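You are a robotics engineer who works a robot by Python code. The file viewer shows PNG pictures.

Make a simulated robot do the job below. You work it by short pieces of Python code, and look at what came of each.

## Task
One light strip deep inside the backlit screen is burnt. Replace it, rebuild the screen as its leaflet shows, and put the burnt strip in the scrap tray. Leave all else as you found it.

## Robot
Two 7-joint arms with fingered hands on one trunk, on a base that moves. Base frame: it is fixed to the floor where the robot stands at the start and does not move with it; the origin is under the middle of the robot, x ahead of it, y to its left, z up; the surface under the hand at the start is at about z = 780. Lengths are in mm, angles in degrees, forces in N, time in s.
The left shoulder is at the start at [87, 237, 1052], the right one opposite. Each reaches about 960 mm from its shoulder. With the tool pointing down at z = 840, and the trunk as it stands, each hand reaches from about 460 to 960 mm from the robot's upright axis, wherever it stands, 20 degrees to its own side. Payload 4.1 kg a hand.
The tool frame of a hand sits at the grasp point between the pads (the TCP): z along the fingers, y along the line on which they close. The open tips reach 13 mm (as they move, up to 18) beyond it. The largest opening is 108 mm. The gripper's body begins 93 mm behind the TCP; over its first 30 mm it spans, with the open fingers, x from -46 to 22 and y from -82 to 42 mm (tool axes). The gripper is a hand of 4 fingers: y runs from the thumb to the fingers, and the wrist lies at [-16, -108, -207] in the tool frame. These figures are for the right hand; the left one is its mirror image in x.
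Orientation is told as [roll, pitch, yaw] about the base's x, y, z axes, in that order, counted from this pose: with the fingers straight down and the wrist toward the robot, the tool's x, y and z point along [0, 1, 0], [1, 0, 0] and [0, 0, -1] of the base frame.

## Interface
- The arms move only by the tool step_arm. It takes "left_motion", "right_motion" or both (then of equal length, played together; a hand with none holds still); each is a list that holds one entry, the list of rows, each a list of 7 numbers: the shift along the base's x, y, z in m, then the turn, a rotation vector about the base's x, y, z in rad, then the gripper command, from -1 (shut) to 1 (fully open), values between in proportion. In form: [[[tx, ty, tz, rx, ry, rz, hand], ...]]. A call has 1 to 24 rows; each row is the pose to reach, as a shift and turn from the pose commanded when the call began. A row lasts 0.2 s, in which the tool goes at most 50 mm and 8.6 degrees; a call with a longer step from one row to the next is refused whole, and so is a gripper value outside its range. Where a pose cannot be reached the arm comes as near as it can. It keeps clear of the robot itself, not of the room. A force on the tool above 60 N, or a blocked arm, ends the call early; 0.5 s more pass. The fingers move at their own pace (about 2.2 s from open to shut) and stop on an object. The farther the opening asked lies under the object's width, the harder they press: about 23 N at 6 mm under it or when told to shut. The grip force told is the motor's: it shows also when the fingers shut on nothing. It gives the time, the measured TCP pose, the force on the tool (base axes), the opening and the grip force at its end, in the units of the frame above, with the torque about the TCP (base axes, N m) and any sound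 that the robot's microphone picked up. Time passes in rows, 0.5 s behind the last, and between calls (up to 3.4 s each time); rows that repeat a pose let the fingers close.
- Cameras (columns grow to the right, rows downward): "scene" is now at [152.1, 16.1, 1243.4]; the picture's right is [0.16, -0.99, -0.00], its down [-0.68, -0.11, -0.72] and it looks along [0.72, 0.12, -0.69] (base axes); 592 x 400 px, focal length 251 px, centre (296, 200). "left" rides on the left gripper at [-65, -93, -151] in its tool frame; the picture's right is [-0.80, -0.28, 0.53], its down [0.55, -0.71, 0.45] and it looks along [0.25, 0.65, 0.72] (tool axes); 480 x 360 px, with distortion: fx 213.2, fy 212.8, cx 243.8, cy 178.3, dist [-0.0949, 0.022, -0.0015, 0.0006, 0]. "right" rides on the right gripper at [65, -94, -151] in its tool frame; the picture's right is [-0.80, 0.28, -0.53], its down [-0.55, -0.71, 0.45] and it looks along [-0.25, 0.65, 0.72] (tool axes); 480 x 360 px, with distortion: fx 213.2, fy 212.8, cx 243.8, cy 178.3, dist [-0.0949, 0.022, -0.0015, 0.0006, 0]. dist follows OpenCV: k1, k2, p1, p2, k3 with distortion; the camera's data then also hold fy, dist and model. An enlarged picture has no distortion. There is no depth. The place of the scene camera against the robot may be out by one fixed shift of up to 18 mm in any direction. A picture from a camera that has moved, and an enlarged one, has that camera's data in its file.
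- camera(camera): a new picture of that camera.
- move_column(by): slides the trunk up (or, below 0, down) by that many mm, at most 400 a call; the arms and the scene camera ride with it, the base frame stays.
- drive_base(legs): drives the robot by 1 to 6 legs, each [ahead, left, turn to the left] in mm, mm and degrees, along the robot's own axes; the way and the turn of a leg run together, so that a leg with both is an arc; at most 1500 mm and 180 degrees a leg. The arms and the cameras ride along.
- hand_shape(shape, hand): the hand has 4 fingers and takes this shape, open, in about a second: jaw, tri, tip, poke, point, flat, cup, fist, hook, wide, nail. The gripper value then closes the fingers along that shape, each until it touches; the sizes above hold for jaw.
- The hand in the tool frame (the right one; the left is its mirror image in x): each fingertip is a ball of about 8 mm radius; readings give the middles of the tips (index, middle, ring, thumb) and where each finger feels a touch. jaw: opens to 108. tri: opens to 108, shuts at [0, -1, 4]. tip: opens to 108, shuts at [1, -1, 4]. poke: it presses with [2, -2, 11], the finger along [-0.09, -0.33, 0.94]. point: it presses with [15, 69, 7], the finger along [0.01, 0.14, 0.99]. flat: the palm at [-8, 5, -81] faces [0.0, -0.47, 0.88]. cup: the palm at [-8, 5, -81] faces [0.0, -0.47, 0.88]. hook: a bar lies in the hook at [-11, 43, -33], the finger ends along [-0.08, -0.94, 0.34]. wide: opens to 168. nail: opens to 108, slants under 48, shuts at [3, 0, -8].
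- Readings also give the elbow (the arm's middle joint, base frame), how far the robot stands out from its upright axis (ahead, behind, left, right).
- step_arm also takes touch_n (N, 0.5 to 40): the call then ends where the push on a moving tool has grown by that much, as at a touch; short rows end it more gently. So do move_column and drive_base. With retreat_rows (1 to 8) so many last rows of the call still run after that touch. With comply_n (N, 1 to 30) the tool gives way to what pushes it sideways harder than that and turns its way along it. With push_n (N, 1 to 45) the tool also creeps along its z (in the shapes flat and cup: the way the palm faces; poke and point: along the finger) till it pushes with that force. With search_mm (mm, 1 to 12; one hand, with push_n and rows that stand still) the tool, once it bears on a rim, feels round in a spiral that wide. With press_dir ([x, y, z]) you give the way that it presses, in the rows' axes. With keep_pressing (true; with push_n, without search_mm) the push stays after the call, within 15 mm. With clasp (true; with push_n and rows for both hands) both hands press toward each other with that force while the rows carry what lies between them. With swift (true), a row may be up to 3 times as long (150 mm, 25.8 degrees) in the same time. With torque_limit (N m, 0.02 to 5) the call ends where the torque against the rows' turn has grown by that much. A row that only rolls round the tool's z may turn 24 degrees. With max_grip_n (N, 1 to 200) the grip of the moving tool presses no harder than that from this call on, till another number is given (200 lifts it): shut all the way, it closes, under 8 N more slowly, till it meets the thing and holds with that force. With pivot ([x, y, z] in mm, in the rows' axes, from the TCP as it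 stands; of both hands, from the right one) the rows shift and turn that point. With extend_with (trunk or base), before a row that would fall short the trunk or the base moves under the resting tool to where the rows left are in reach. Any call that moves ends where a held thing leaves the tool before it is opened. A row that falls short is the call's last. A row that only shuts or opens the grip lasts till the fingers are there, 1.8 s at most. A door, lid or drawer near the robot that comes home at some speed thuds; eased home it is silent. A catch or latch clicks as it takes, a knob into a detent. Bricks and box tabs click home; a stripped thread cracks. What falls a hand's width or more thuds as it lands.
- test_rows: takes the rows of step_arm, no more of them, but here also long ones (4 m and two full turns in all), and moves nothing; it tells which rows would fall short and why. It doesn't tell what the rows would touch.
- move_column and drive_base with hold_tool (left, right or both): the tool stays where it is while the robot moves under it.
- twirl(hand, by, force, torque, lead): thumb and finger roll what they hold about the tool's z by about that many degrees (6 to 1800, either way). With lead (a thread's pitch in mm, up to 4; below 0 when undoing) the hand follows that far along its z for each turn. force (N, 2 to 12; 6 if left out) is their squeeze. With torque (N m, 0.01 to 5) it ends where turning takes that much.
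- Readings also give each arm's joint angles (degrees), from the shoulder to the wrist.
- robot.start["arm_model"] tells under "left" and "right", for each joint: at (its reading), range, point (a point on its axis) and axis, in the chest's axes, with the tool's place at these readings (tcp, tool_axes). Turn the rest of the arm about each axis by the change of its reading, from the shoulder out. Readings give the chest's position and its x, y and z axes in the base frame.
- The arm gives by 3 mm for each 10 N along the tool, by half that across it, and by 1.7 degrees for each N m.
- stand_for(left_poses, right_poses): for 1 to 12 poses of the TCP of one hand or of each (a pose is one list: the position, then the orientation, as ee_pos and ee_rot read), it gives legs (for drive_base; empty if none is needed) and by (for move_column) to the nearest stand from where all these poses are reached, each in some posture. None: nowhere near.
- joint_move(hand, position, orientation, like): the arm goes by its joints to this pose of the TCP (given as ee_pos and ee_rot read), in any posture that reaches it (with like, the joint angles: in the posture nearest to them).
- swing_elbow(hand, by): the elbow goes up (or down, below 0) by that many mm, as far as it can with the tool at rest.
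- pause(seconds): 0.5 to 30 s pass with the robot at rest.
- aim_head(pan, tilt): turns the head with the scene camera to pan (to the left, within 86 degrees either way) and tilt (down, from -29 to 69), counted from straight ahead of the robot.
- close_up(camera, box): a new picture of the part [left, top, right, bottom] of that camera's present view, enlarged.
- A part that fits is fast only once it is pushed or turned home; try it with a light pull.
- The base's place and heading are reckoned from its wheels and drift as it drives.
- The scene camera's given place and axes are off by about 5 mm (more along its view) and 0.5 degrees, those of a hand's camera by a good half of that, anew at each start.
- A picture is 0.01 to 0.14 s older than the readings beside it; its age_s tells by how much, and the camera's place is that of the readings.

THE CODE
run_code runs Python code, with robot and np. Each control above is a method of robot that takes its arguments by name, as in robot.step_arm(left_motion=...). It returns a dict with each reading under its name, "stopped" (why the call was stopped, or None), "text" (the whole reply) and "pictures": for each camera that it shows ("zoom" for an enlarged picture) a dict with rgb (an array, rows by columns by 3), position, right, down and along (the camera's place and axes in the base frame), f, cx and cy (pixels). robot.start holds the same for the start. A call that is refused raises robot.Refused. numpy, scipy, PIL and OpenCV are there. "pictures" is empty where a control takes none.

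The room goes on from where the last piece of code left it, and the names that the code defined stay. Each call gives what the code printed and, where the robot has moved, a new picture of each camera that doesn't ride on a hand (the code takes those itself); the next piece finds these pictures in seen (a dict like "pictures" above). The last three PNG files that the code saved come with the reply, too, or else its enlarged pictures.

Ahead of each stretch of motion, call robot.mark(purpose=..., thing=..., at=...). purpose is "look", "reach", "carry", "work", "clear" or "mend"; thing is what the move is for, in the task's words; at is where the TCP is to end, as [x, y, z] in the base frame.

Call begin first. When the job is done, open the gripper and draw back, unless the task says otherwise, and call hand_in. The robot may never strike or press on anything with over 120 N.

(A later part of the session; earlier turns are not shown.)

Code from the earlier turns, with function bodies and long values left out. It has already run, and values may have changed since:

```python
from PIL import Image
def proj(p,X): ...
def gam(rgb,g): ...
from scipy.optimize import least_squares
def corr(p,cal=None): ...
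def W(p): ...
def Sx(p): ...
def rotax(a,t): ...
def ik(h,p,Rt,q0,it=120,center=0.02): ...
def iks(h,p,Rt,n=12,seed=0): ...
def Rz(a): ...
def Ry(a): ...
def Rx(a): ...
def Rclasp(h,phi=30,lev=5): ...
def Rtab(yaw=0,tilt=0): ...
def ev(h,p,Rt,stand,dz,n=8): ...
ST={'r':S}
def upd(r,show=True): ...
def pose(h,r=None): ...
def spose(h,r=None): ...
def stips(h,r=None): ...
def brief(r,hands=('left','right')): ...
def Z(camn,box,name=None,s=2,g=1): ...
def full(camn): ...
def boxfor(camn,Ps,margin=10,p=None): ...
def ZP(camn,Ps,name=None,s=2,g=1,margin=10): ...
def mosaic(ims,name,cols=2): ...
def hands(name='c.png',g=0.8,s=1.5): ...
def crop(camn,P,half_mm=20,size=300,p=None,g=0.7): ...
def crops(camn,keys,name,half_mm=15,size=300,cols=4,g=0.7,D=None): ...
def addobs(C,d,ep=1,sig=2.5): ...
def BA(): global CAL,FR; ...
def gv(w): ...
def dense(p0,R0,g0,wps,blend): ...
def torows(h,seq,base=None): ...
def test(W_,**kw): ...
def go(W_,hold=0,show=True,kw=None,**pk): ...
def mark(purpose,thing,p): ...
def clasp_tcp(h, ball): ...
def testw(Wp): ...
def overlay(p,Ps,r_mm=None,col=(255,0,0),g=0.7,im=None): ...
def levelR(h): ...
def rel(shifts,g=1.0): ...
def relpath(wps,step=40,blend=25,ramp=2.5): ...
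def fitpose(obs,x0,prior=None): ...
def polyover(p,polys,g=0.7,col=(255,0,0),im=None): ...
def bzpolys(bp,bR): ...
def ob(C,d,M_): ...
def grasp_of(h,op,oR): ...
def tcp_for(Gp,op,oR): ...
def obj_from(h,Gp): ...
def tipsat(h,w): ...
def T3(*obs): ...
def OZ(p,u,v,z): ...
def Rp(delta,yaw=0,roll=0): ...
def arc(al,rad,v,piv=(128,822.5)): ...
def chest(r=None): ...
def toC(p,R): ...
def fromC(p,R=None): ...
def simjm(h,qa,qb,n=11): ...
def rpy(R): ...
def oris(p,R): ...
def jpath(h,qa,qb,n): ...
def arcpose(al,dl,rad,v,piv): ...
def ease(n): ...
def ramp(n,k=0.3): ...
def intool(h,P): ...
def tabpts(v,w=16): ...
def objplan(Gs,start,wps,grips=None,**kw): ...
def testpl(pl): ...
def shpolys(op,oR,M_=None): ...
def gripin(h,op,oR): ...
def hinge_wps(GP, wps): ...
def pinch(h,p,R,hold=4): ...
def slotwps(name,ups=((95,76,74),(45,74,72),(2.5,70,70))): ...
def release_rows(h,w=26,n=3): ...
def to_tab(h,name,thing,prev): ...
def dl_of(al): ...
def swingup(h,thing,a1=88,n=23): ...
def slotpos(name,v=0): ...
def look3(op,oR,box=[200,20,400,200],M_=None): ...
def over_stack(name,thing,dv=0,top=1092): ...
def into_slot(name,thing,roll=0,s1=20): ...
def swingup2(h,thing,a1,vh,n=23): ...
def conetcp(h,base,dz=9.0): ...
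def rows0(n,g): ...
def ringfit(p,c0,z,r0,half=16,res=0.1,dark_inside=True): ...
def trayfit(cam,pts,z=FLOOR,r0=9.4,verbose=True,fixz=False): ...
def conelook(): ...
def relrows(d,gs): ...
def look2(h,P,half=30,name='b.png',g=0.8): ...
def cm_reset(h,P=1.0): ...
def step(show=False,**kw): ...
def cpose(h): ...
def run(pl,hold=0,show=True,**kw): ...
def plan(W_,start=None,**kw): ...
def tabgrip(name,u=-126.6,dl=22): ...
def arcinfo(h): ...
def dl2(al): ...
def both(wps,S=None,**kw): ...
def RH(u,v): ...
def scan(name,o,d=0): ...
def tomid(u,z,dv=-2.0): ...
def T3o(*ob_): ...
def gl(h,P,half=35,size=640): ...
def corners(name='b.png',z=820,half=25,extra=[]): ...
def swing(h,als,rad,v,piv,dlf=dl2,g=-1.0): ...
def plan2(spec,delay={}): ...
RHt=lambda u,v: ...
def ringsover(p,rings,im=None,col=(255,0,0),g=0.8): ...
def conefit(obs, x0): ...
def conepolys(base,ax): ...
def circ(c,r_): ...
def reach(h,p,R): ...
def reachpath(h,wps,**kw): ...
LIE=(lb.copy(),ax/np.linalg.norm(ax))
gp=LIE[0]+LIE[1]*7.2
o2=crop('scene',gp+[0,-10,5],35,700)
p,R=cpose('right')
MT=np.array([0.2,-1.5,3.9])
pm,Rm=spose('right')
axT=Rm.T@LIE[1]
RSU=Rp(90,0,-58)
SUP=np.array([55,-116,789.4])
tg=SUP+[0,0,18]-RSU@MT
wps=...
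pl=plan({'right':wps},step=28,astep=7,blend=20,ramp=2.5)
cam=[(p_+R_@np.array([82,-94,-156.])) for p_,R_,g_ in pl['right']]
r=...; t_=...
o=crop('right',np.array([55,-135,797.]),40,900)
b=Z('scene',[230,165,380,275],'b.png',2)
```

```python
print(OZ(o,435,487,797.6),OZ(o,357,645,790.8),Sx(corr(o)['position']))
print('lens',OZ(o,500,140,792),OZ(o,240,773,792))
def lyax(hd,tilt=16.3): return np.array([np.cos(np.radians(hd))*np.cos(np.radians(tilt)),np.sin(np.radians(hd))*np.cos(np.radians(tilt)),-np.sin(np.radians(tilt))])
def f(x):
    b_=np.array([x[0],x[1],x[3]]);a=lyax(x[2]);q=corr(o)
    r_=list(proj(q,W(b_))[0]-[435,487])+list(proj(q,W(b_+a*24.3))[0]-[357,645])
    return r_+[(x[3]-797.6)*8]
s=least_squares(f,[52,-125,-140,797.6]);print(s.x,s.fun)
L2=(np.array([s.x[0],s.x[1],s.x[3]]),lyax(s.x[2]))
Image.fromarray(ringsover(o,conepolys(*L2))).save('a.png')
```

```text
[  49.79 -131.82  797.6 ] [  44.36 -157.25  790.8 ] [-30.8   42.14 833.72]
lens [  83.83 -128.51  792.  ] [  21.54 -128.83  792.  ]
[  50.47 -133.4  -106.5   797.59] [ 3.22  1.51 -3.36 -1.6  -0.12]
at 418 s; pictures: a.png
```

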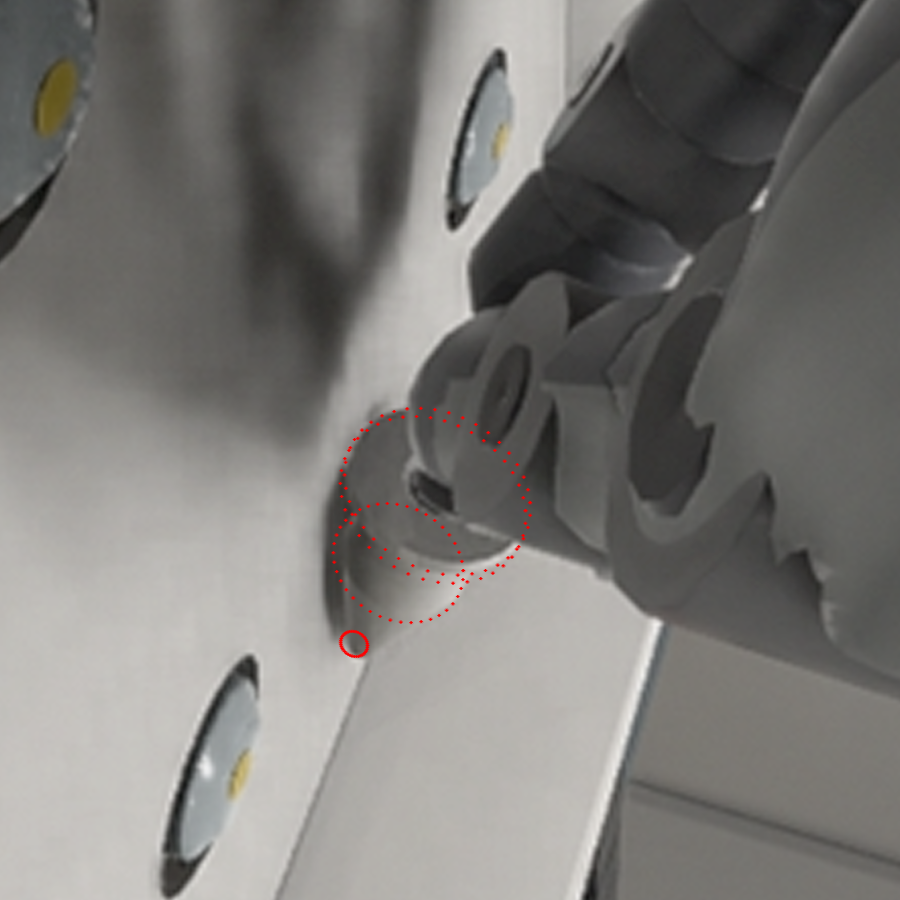

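```python
def intoolplane(pic,u,v,h,x):
    a=OZ(pic,u,v,800);C_=Sx(corr(pic)['position']);p,R=spose(h);a=(a-p)@R;C_=(C_-p)@R;s=(x-C_[0])/(a[0]-C_[0]);return C_+(a-C_)*s
for n,(u,v),x in (('ringPIP',(751,260),-37),('ringDIP',(715,299),-37),('other',(743,345),-9),('other',(743,345),-19),('ringtip',(660,283),-30)): print(n,intoolplane(b,u,v,'right',x))
print(ST['r']['right_fingertips'])
o2=Z('scene',[295,180,335,220],'a.png',3)
```

```text
ringPIP [-37.    21.76 -36.64]
ringDIP [-37.   -12.15 -51.88]
other [ -9.     4.89 -17.81]
other [-19.    -6.78 -24.42]
ringtip [-30.   -12.81 -74.07]
[[1.6, 6.2, 3.5], [-8.8, -3.8, -57.4], [-27.4, -6.1, -65.9], [1.2, -6.8, 3.4]]
at 418 s; pictures: a.png
```

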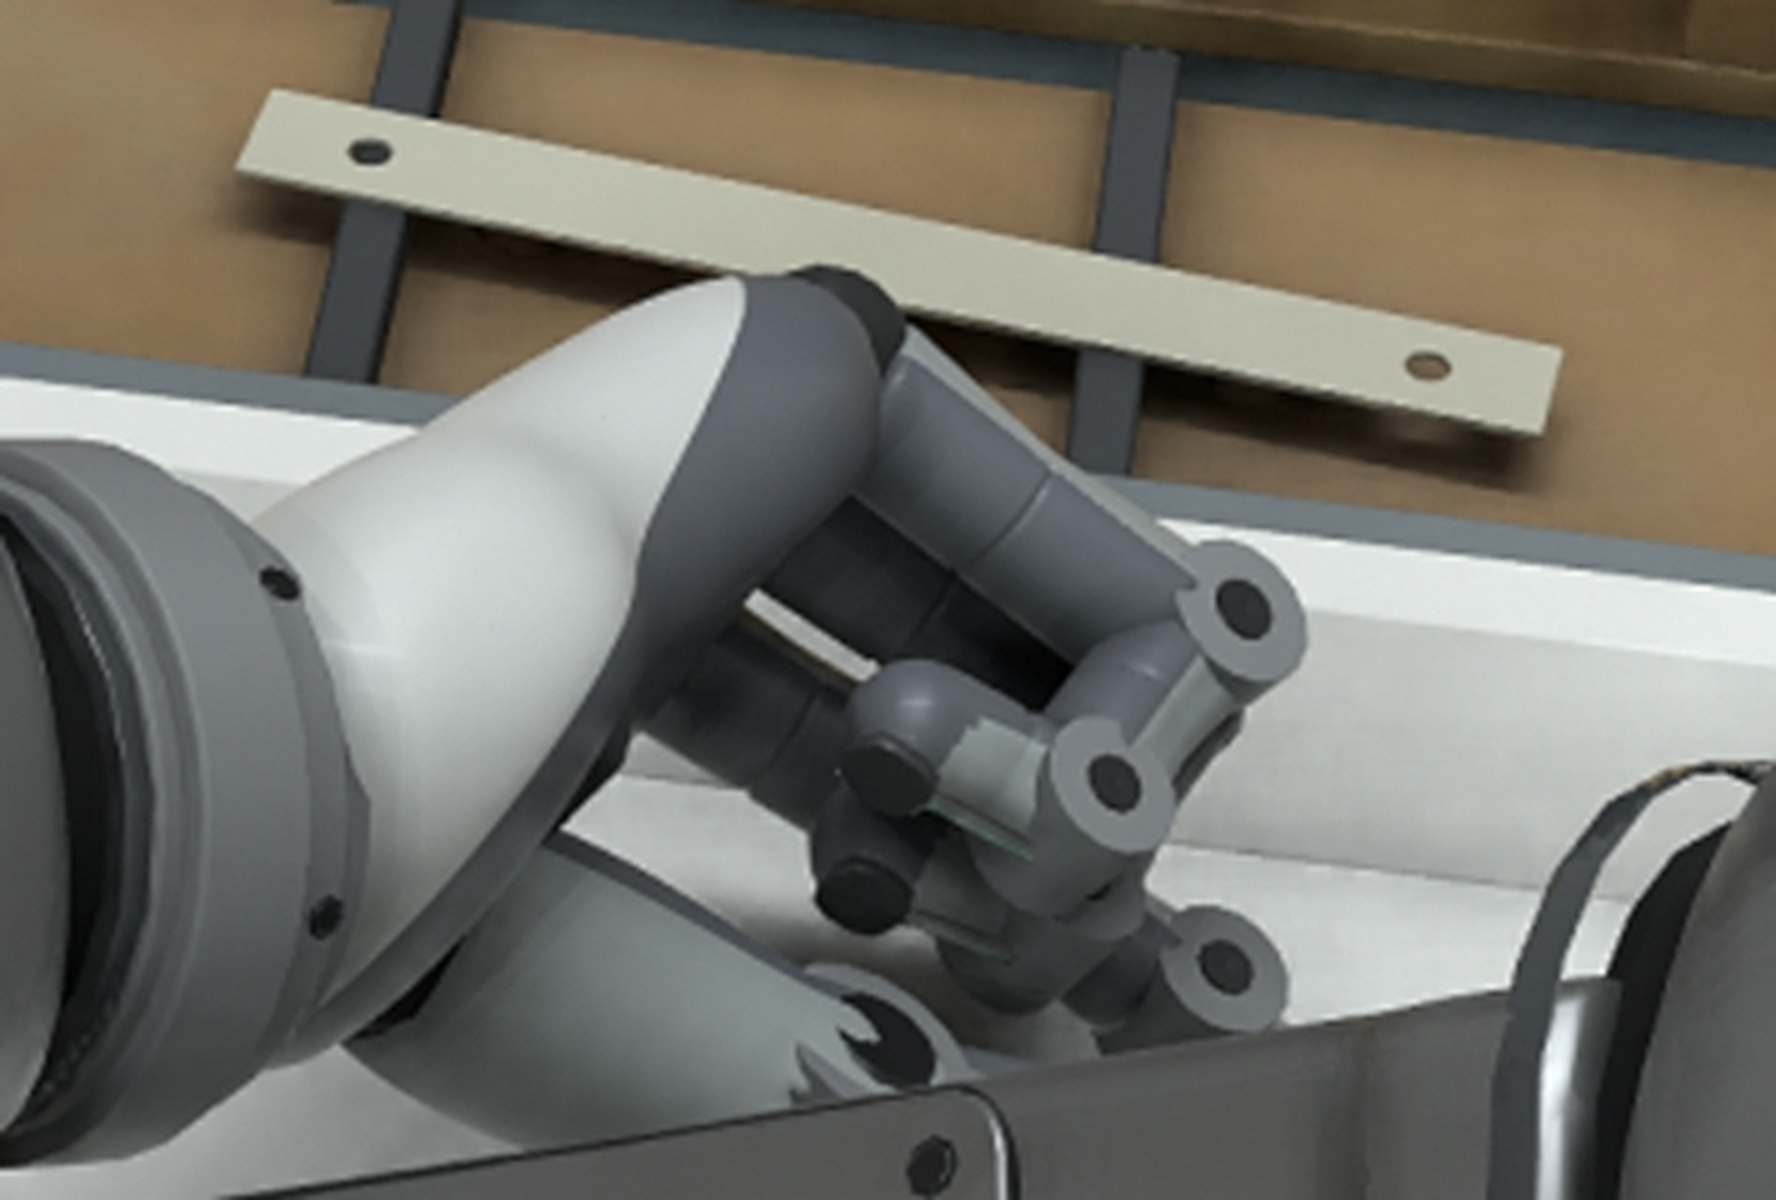

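```python
oc=crop('left',spose('right')[0]+spose('right')[1]@np.array([65,-94,-151.]),40,700)
pr,Rr=spose('right')
box=[[pr+Rr@np.array(v_) for v_ in([82,-106,-168],[82,-82,-168],[82,-82,-144],[82,-106,-144],[82,-106,-168])]]
Image.fromarray(polyover(oc,box,0.8)).save('c.png')
L2=(np.array([53,-139,797.6]),lyax(-107))
RPK=Rp(90,-17,13)
gp=L2[0]+L2[1]*4.5
hov=np.r_[gp[:2],797.5]-RPK@MT-RPK[:,2]*24
p,R=cpose('right')
pl=plan({'right':[(p+[0,4,22],Rp(90,-2,-50),gv(8)),(np.array([54,-130,836.]),Rp(90,-11,-15),gv(20)),(hov,RPK,gv(23))]},step=25,astep=8,blend=12,ramp=2)
if testpl(pl):
    mark('mend','spacer cone',hov)
    r=run(pl,hold=1)
    o=crop('right',gp,30,700);o2=crop('scene',gp+[0,-20,10],50,700)
    mosaic([ringsover(o,conepolys(*L2)),ringsover(o2,conepolys(*L2))],'a.png',2)
```

```text
12 rows: every row is in reach
t 420.5 stopped: None
  right S [  50.5  -150.27  825.1 ] F [-1.5   1.22  0.1 ] T [-0.01, -0.03, 0.0] open 24.0 grip 0.0 q [57, 34, -75, 102, 24, -77, 107]
   right joints allow a turn about the tool's z of [90.0, -190.0]
   err right [-0.78 -0.52  0.46] cmd err [-0.64 -0.42  0.37] [-0.19, 0.06, -0.26]
at 420 s; pictures: scene, c.png, a.png
```

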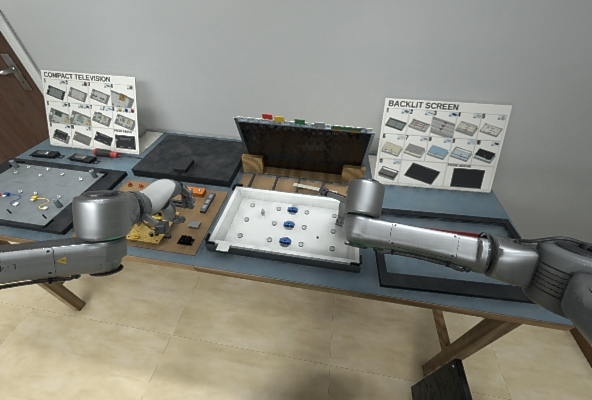

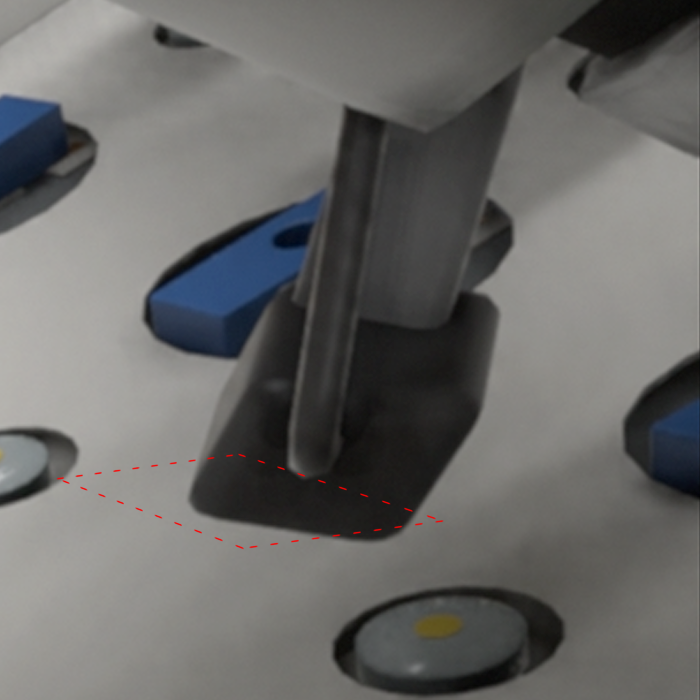

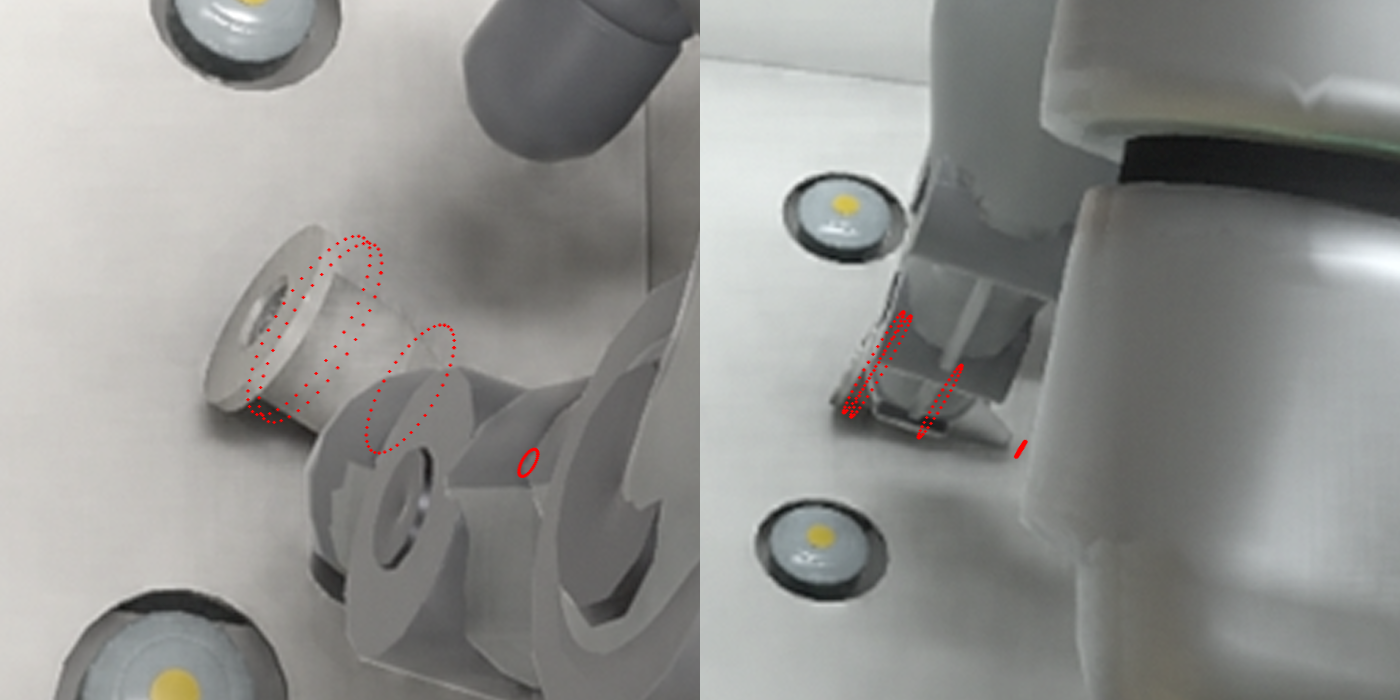

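```python
lb=OZ(o,267,314,797.6);print(lb, 'lens check',OZ(o,247,2,789.4),OZ(o,175,692,789.4))
# scene offset from the two lens holes
h1,h2=OZ(o2,845-700,217,789.4),OZ(o2,822-700,549,789.4);print(h1,h2)
off=np.array([56,-134.4,789.4])-(h1+h2)/2
lt=OZ(o2,1003-700,438,790.8)+off;print(lt,np.linalg.norm(lt-lb),np.degrees(np.arctan2(*(lt-lb)[[1,0]])))
ims=[]
for hd in(-104,-110):
    im=ringsover(o,conepolys(lb,lyax(hd)));im=ringsover(o,[circ([88.5,-134.4,789.4],9.4),circ([23.5,-134.4,789.4],9.4)],im,(0,255,0));ims.append(im)
mosaic(ims,'a.png',2)
```

```text
[  53.31 -135.38  797.6 ] lens check [  87.93 -132.46  789.4 ] [  24.24 -132.43  789.4 ]
[  88.81 -134.16  789.4 ] [  23.67 -134.15  789.4 ]
[  47.51 -159.03  790.8 ] 25.274601794264274 -103.7762219784406
at 420 s; pictures: a.png
```

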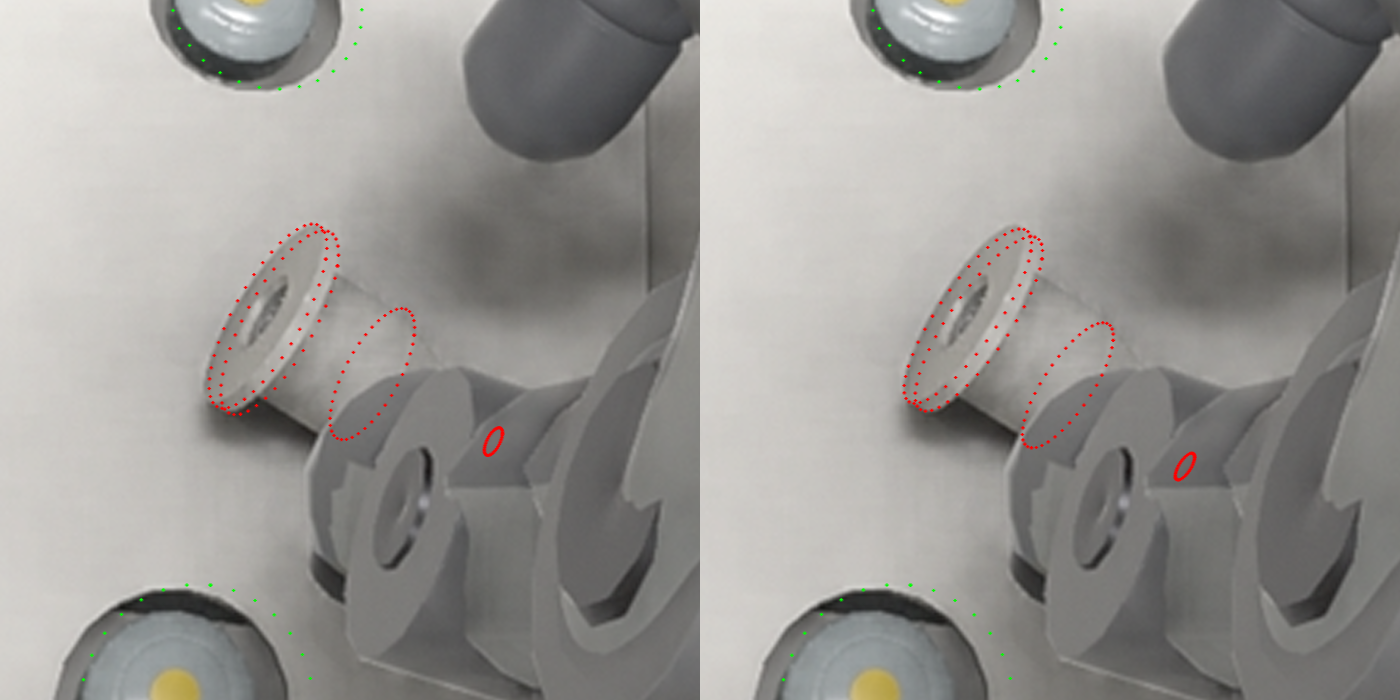

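```python
t_=stips('right');print(t_[[0,3]])
oo=crop('right',(t_[0]+t_[3])/2,32,900)
im=overlay(oo,t_[[0,3]],8.0,(255,0,0),0.7);Image.fromarray(im).save('a.png')
```

```text
[[  68.98 -154.15  821.3 ]
 [  32.14 -145.    821.93]]
at 420 s; pictures: a.png
```

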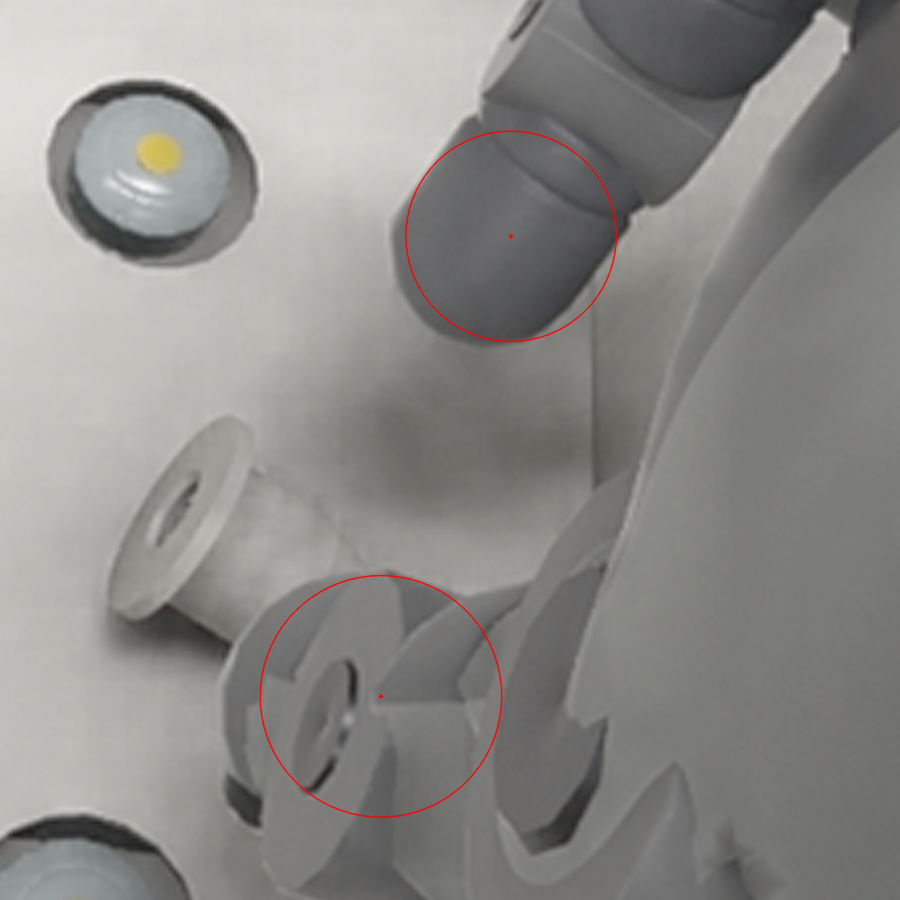

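```python
print('floor edge',OZ(o,645,200,789.4))
L2=(np.array([53.2,-136.8,797.6]),lyax(-106))
RPK=Rp(90,-16,21)
hd=np.array([np.cos(np.radians(-106)),np.sin(np.radians(-106)),0])
bm=L2[0]+hd*3.0+[0.5,0,0.3];print(bm)
MT0=np.mean(np.array(ST['r']['right_fingertips'])[[0,3]],0);print(MT0)
tg=bm-RPK@np.array([0.2,-0.4,3.8])
mark('mend','spacer cone',tg)
r=go({'right':[(tg+[0,0,9],RPK,gv(22)),(tg,RPK,gv(22))]},step=7,astep=3,blend=4,ramp=1.5,hold=1,kw=dict(touch_n=3))
t_=stips('right');print(t_[[0,3]],(t_[0]+t_[3])/2,r['right_opening'])
o=crop('right',bm,30,700);o2=crop('scene',bm+[0,-20,10],50,700)
mosaic([overlay(o,[bm]),gam(o2['rgb'],0.8)],'a.png',2)
```

```text
floor edge [  74.22 -173.32  789.4 ]
[  52.87 -139.68  797.9 ]
[-0.1  -0.15  3.55]
t 422.8 stopped: stopped in row 7 (right hand): the force on the tool changed by as much as was asked; the commanded pose now lies on the row's line, as far along as the tool got
  right S [  51.64 -141.5   802.2 ] F [0.09 0.92 1.6 ] T [0.04, -0.02, 0.05] open 22.6 grip 0.1 q [52, 35, -74, 100, 18, -67, 110]
   right_touch [[-5.8, 19.4, 12.5], None, None, None]
   right joints allow a turn about the tool's z of [100.0, -360.0]
   stopped in row 7 (right hand) the force on the tool changed by as much as was asked; the commanded pose now lies on the row's line, as far along as the tool got
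   err right [-1.19 -0.22  0.82] cmd err [-1.19 -0.22  0.82] [-0.08, -0.29, 0.04]
[[  68.5  -145.57  798.18]
 [  32.53 -135.31  798.61]] [  50.51 -140.44  798.39] 22.6
at 423 s; pictures: scene, a.png
```

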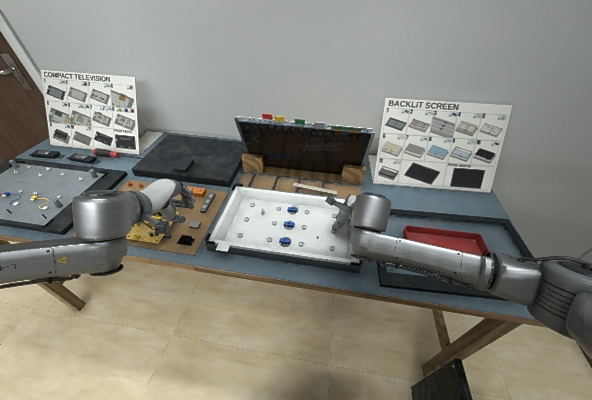

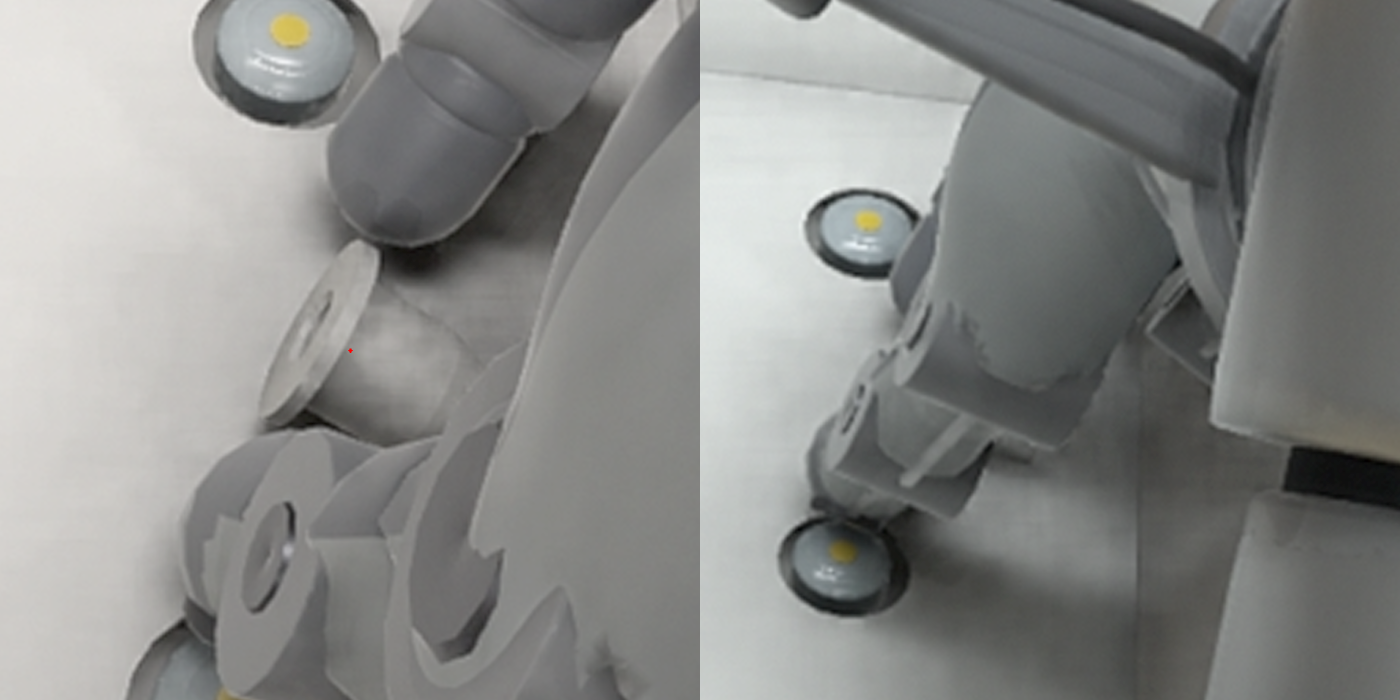

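```python
lb=OZ(o,313,330,797.6)+[-0.4,-1.4,0];t_=stips('right');m=(t_[0]+t_[3])/2;print(lb,'axial',(m-lb)@lyax(-106),'side',(m-lb)@np.array([0.96,-0.276,0]))
r=step(True,right_motion=relrows([1.2,0.0,-0.6],[gv(18),-1]),max_grip_n=3)
t_=stips('right');m=(t_[0]+t_[3])/2;print(t_[[0,3]],m,r['right_fingertips'])
o=crop('right',m,25,800);Image.fromarray(overlay(o,[m])).save('a.png')
```

```text
[  54.11 -137.84  797.6 ] axial 3.1328312105770553 side -2.7361069236600395
t 423.9 stopped: stopped in row 2 (right hand): the held thing left the tool; the commanded pose is now the measured one
  left S [-71.29 265.41 898.2 ] F [ 0.13 -0.25  1.  ] T [-0.03, -0.02, -0.04] open 24.8 grip 0.2 q [15, 83, -47, 130, 2, -48, 87]
  right S [  52.73 -142.38  801.2 ] F [-2.09  0.36 -0.3 ] T [0.0, 0.04, 0.03] open 21.9 grip 3.1 q [52, 35, -74, 100, 18, -67, 110]
   right_touch [None, None, None, [-2.7, -20.7, 12.0]]
   right joints allow a turn about the tool's z of [100.0, -360.0]
   stopped in row 2 (right hand) the held thing left the tool; the commanded pose is now the measured one
[[  68.01 -144.94  799.29]
 [  35.31 -137.44  798.19]] [  51.66 -141.19  798.74] [[0.9, 15.4, 2.4], [-9.5, -2.7, -56.5], [-27.4, -6.4, -64.5], [-1.1, -18.1, 2.8]]
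at 424 s; pictures: scene, a.png
```

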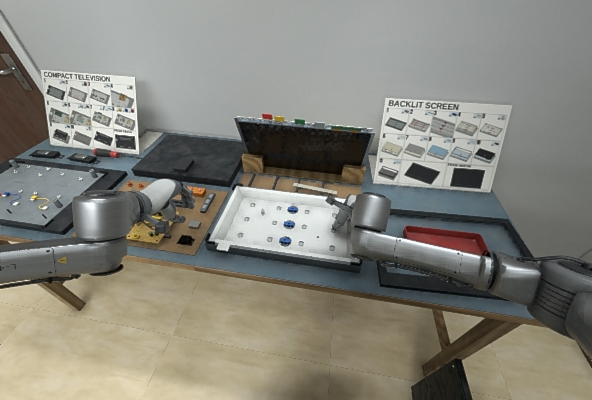

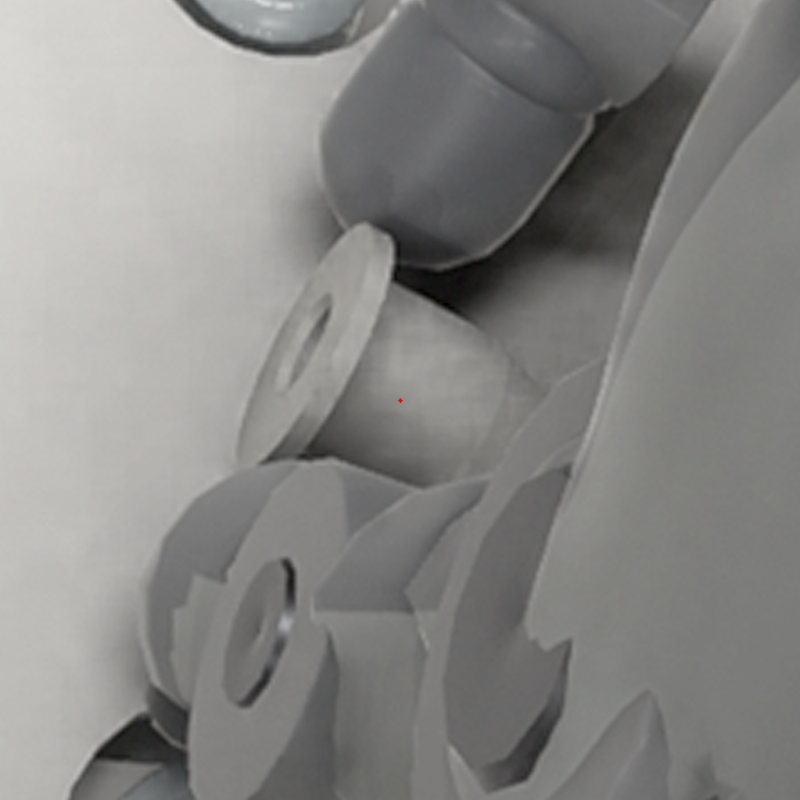

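```python
lb=OZ(o,303,343,797.6)+[-0.4,-1.4,0];print(lb)
g=gv(17.5)
r=step(True,right_motion=rel([[0.5,0.3,2.2],[1.6,0.8,2.4],[1.8,1.0,0.8],[1.8,1.0,-0.6]],g),max_grip_n=3)
t_=stips('right');m=(t_[0]+t_[3])/2;print(t_[[0,3]],m,r['right_fingertips'])
o=crop('right',m,25,800);Image.fromarray(overlay(o,[m])).save('a.png')
```

```text
[  54.99 -136.44  797.6 ]
t 427.2 stopped: None
  left S [-71.52 265.37 898.3 ] F [-0.43 -1.02 -0.1 ] T [0.0, -0.03, 0.01] open 24.8 grip 0.1 q [15, 83, -47, 130, 2, -48, 87]
  right S [  55.27 -140.99  802.3 ] F [-0.09 -0.6   1.5 ] T [-0.01, 0.0, 0.0] open 22.8 grip 2.8 q [52, 35, -74, 99, 18, -66, 110]
   right_touch [[0.0, 7.7, 3.5], None, None, [-3.9, -15.6, 9.5]]
   right joints allow a turn about the tool's z of [110.0, -180.0]
[[  70.56 -143.59  800.44]
 [  39.77 -136.68  800.59]] [  55.16 -140.14  800.51] [[0.9, 15.4, 2.4], [-9.5, -2.7, -56.5], [-27.4, -6.4, -64.5], [-0.7, -16.1, 1.5]]
at 427 s; pictures: scene, a.png
```

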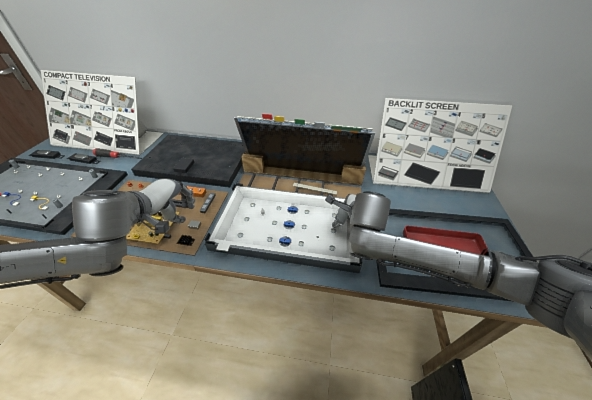

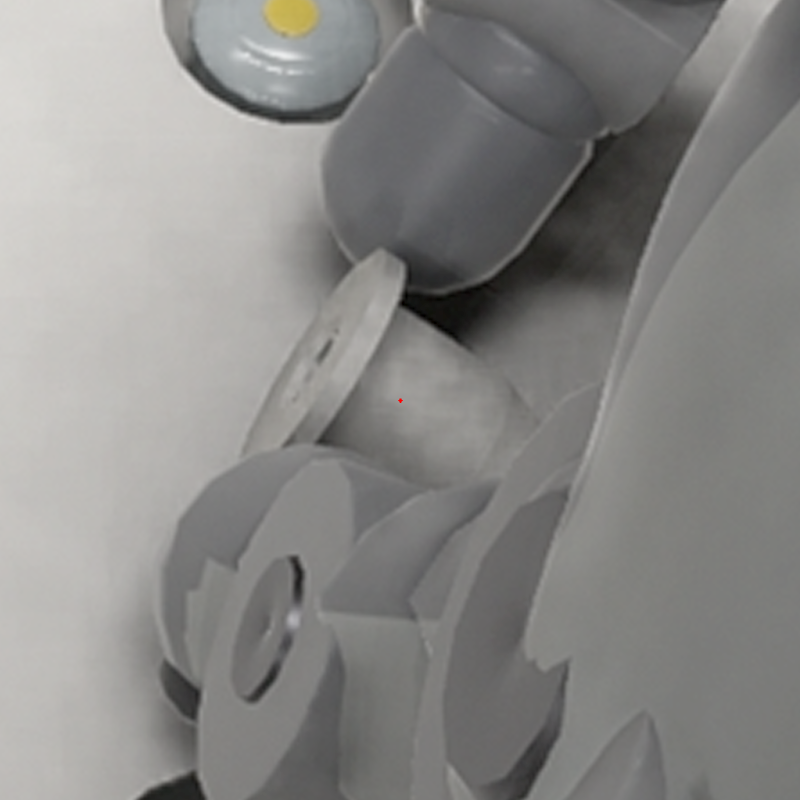

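```python
lb=OZ(o,314,362,797.6);print(lb)
ims=[]
for hd_ in(-106,-114):
    ims.append(ringsover(o,conepolys(lb,lyax(hd_))))
mosaic(ims,'a.png',2)
o2=crop('scene',m,40,700);Image.fromarray(gam(o2['rgb'],0.8)).save('b.png')
```

```text
[  58.64 -135.02  797.6 ]
at 427 s; pictures: a.png, b.png
```

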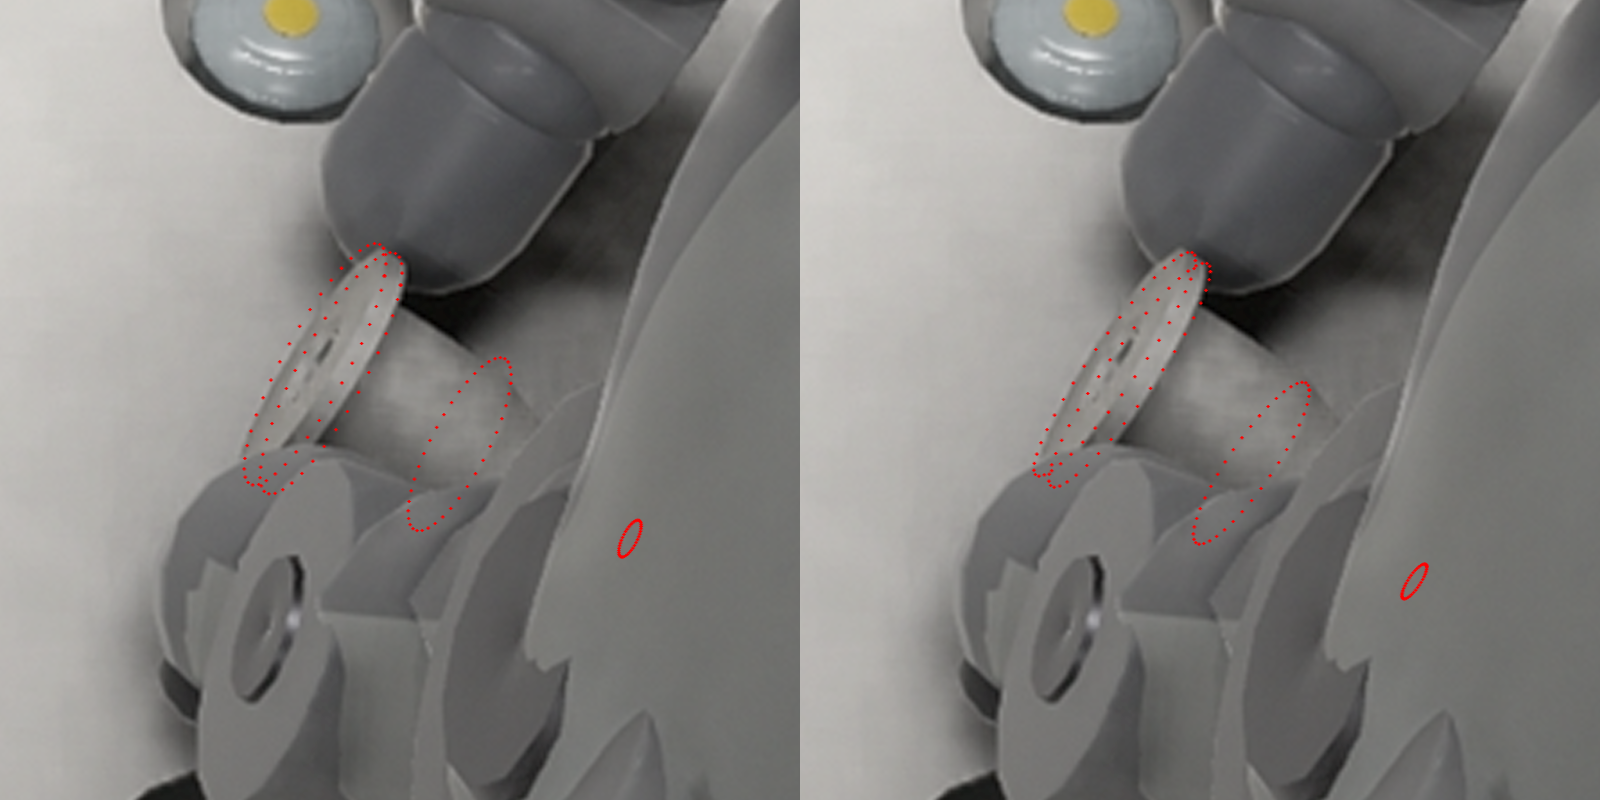

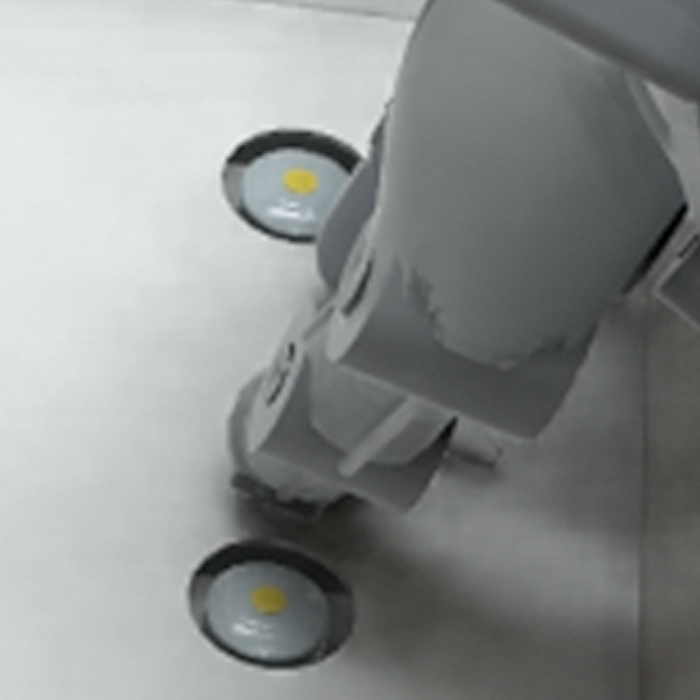

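```python
RPK=Rp(90,-22,21)
tg=np.array([56.6,-140.4,801.7])
p,R=cpose('right')
pl={'right':[(p+[0,0,0.3],R,gv(23)),((p+tg)/2+[0,0,0.5],Rp(90,-19,21),gv(23)),(tg,RPK,gv(23)),(tg,RPK,gv(23))]}
r=run(pl,max_grip_n=5)
t_=stips('right');m=(t_[0]+t_[3])/2;print(t_[[0,3]],m,r['right_fingertips'],r['right_opening'])
o=crop('right',m,25,800);Image.fromarray(overlay(o,[m])).save('a.png')
```

```text
t 428.2 stopped: None
  right S [  55.9  -140.67  802.2 ] F [0.  0.  1.1] T [0.01, -0.03, -0.02] open 22.6 grip 0.0 q [52, 33, -73, 99, 17, -72, 114]
   right_touch [None, None, None, [-5.4, -15.0, 10.3]]
   right joints allow a turn about the tool's z of [100.0, -360.0]
   err right [-0.7  -0.27  0.5 ] cmd err [-0.16 -0.06  0.12] [-0.02, 0.22, 0.04]
[[  70.82 -144.85  800.23]
 [  41.97 -134.84  800.62]] [  56.39 -139.84  800.42] [[0.9, 15.4, 2.4], [-9.5, -2.7, -56.5], [-27.4, -6.4, -64.5], [-0.4, -15.1, 1.6]] 22.6
at 428 s; pictures: scene, a.png
```

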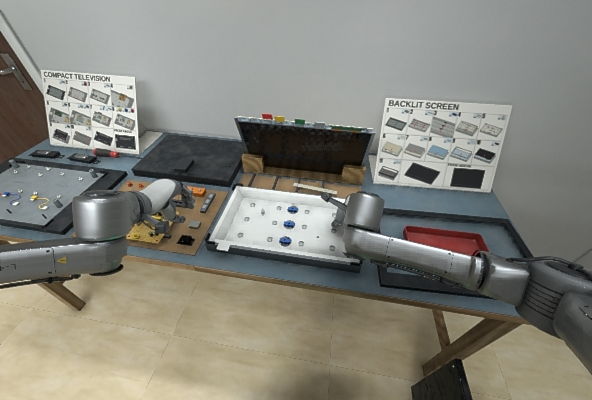

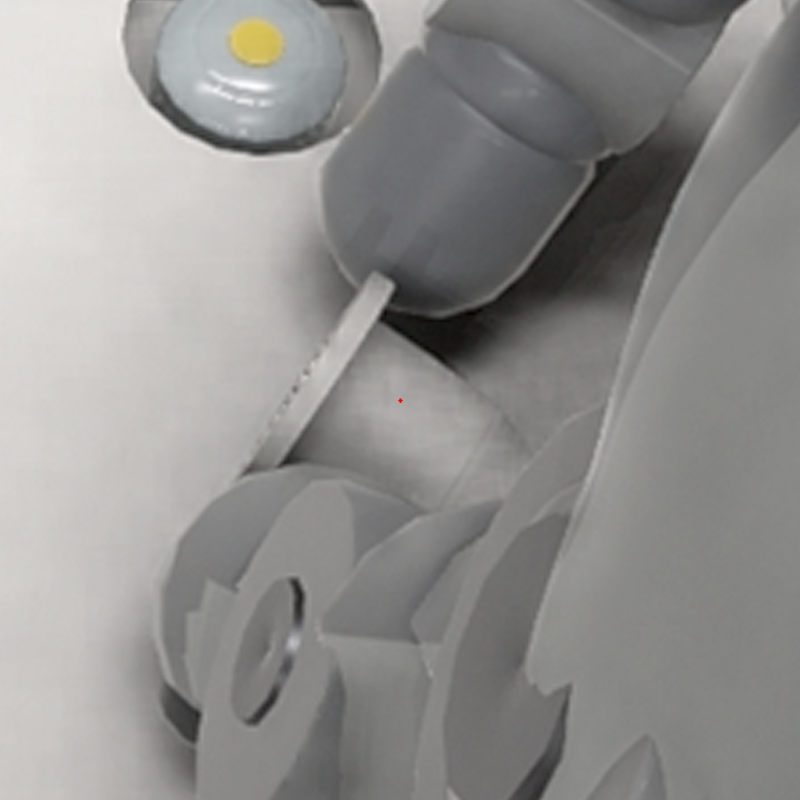

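```python
o2=crop('scene',m,25,800)
def axof(hd,el): return np.array([np.cos(np.radians(hd))*np.cos(np.radians(el)),np.sin(np.radians(hd))*np.cos(np.radians(el)),np.sin(np.radians(el))])
ims=[]
for hd_,el in((-130,-16),(-122,-8),(-114,0)):
    lb=OZ(o,303,378,797.7)
    ims.append(ringsover(o,conepolys(lb,axof(hd_,el))))
print(lb)
ims.append(gam(o2['rgb'],0.8))
mosaic(ims,'a.png',2)
```

```text
[  59.15 -134.3   797.7 ]
at 428 s; pictures: a.png
```

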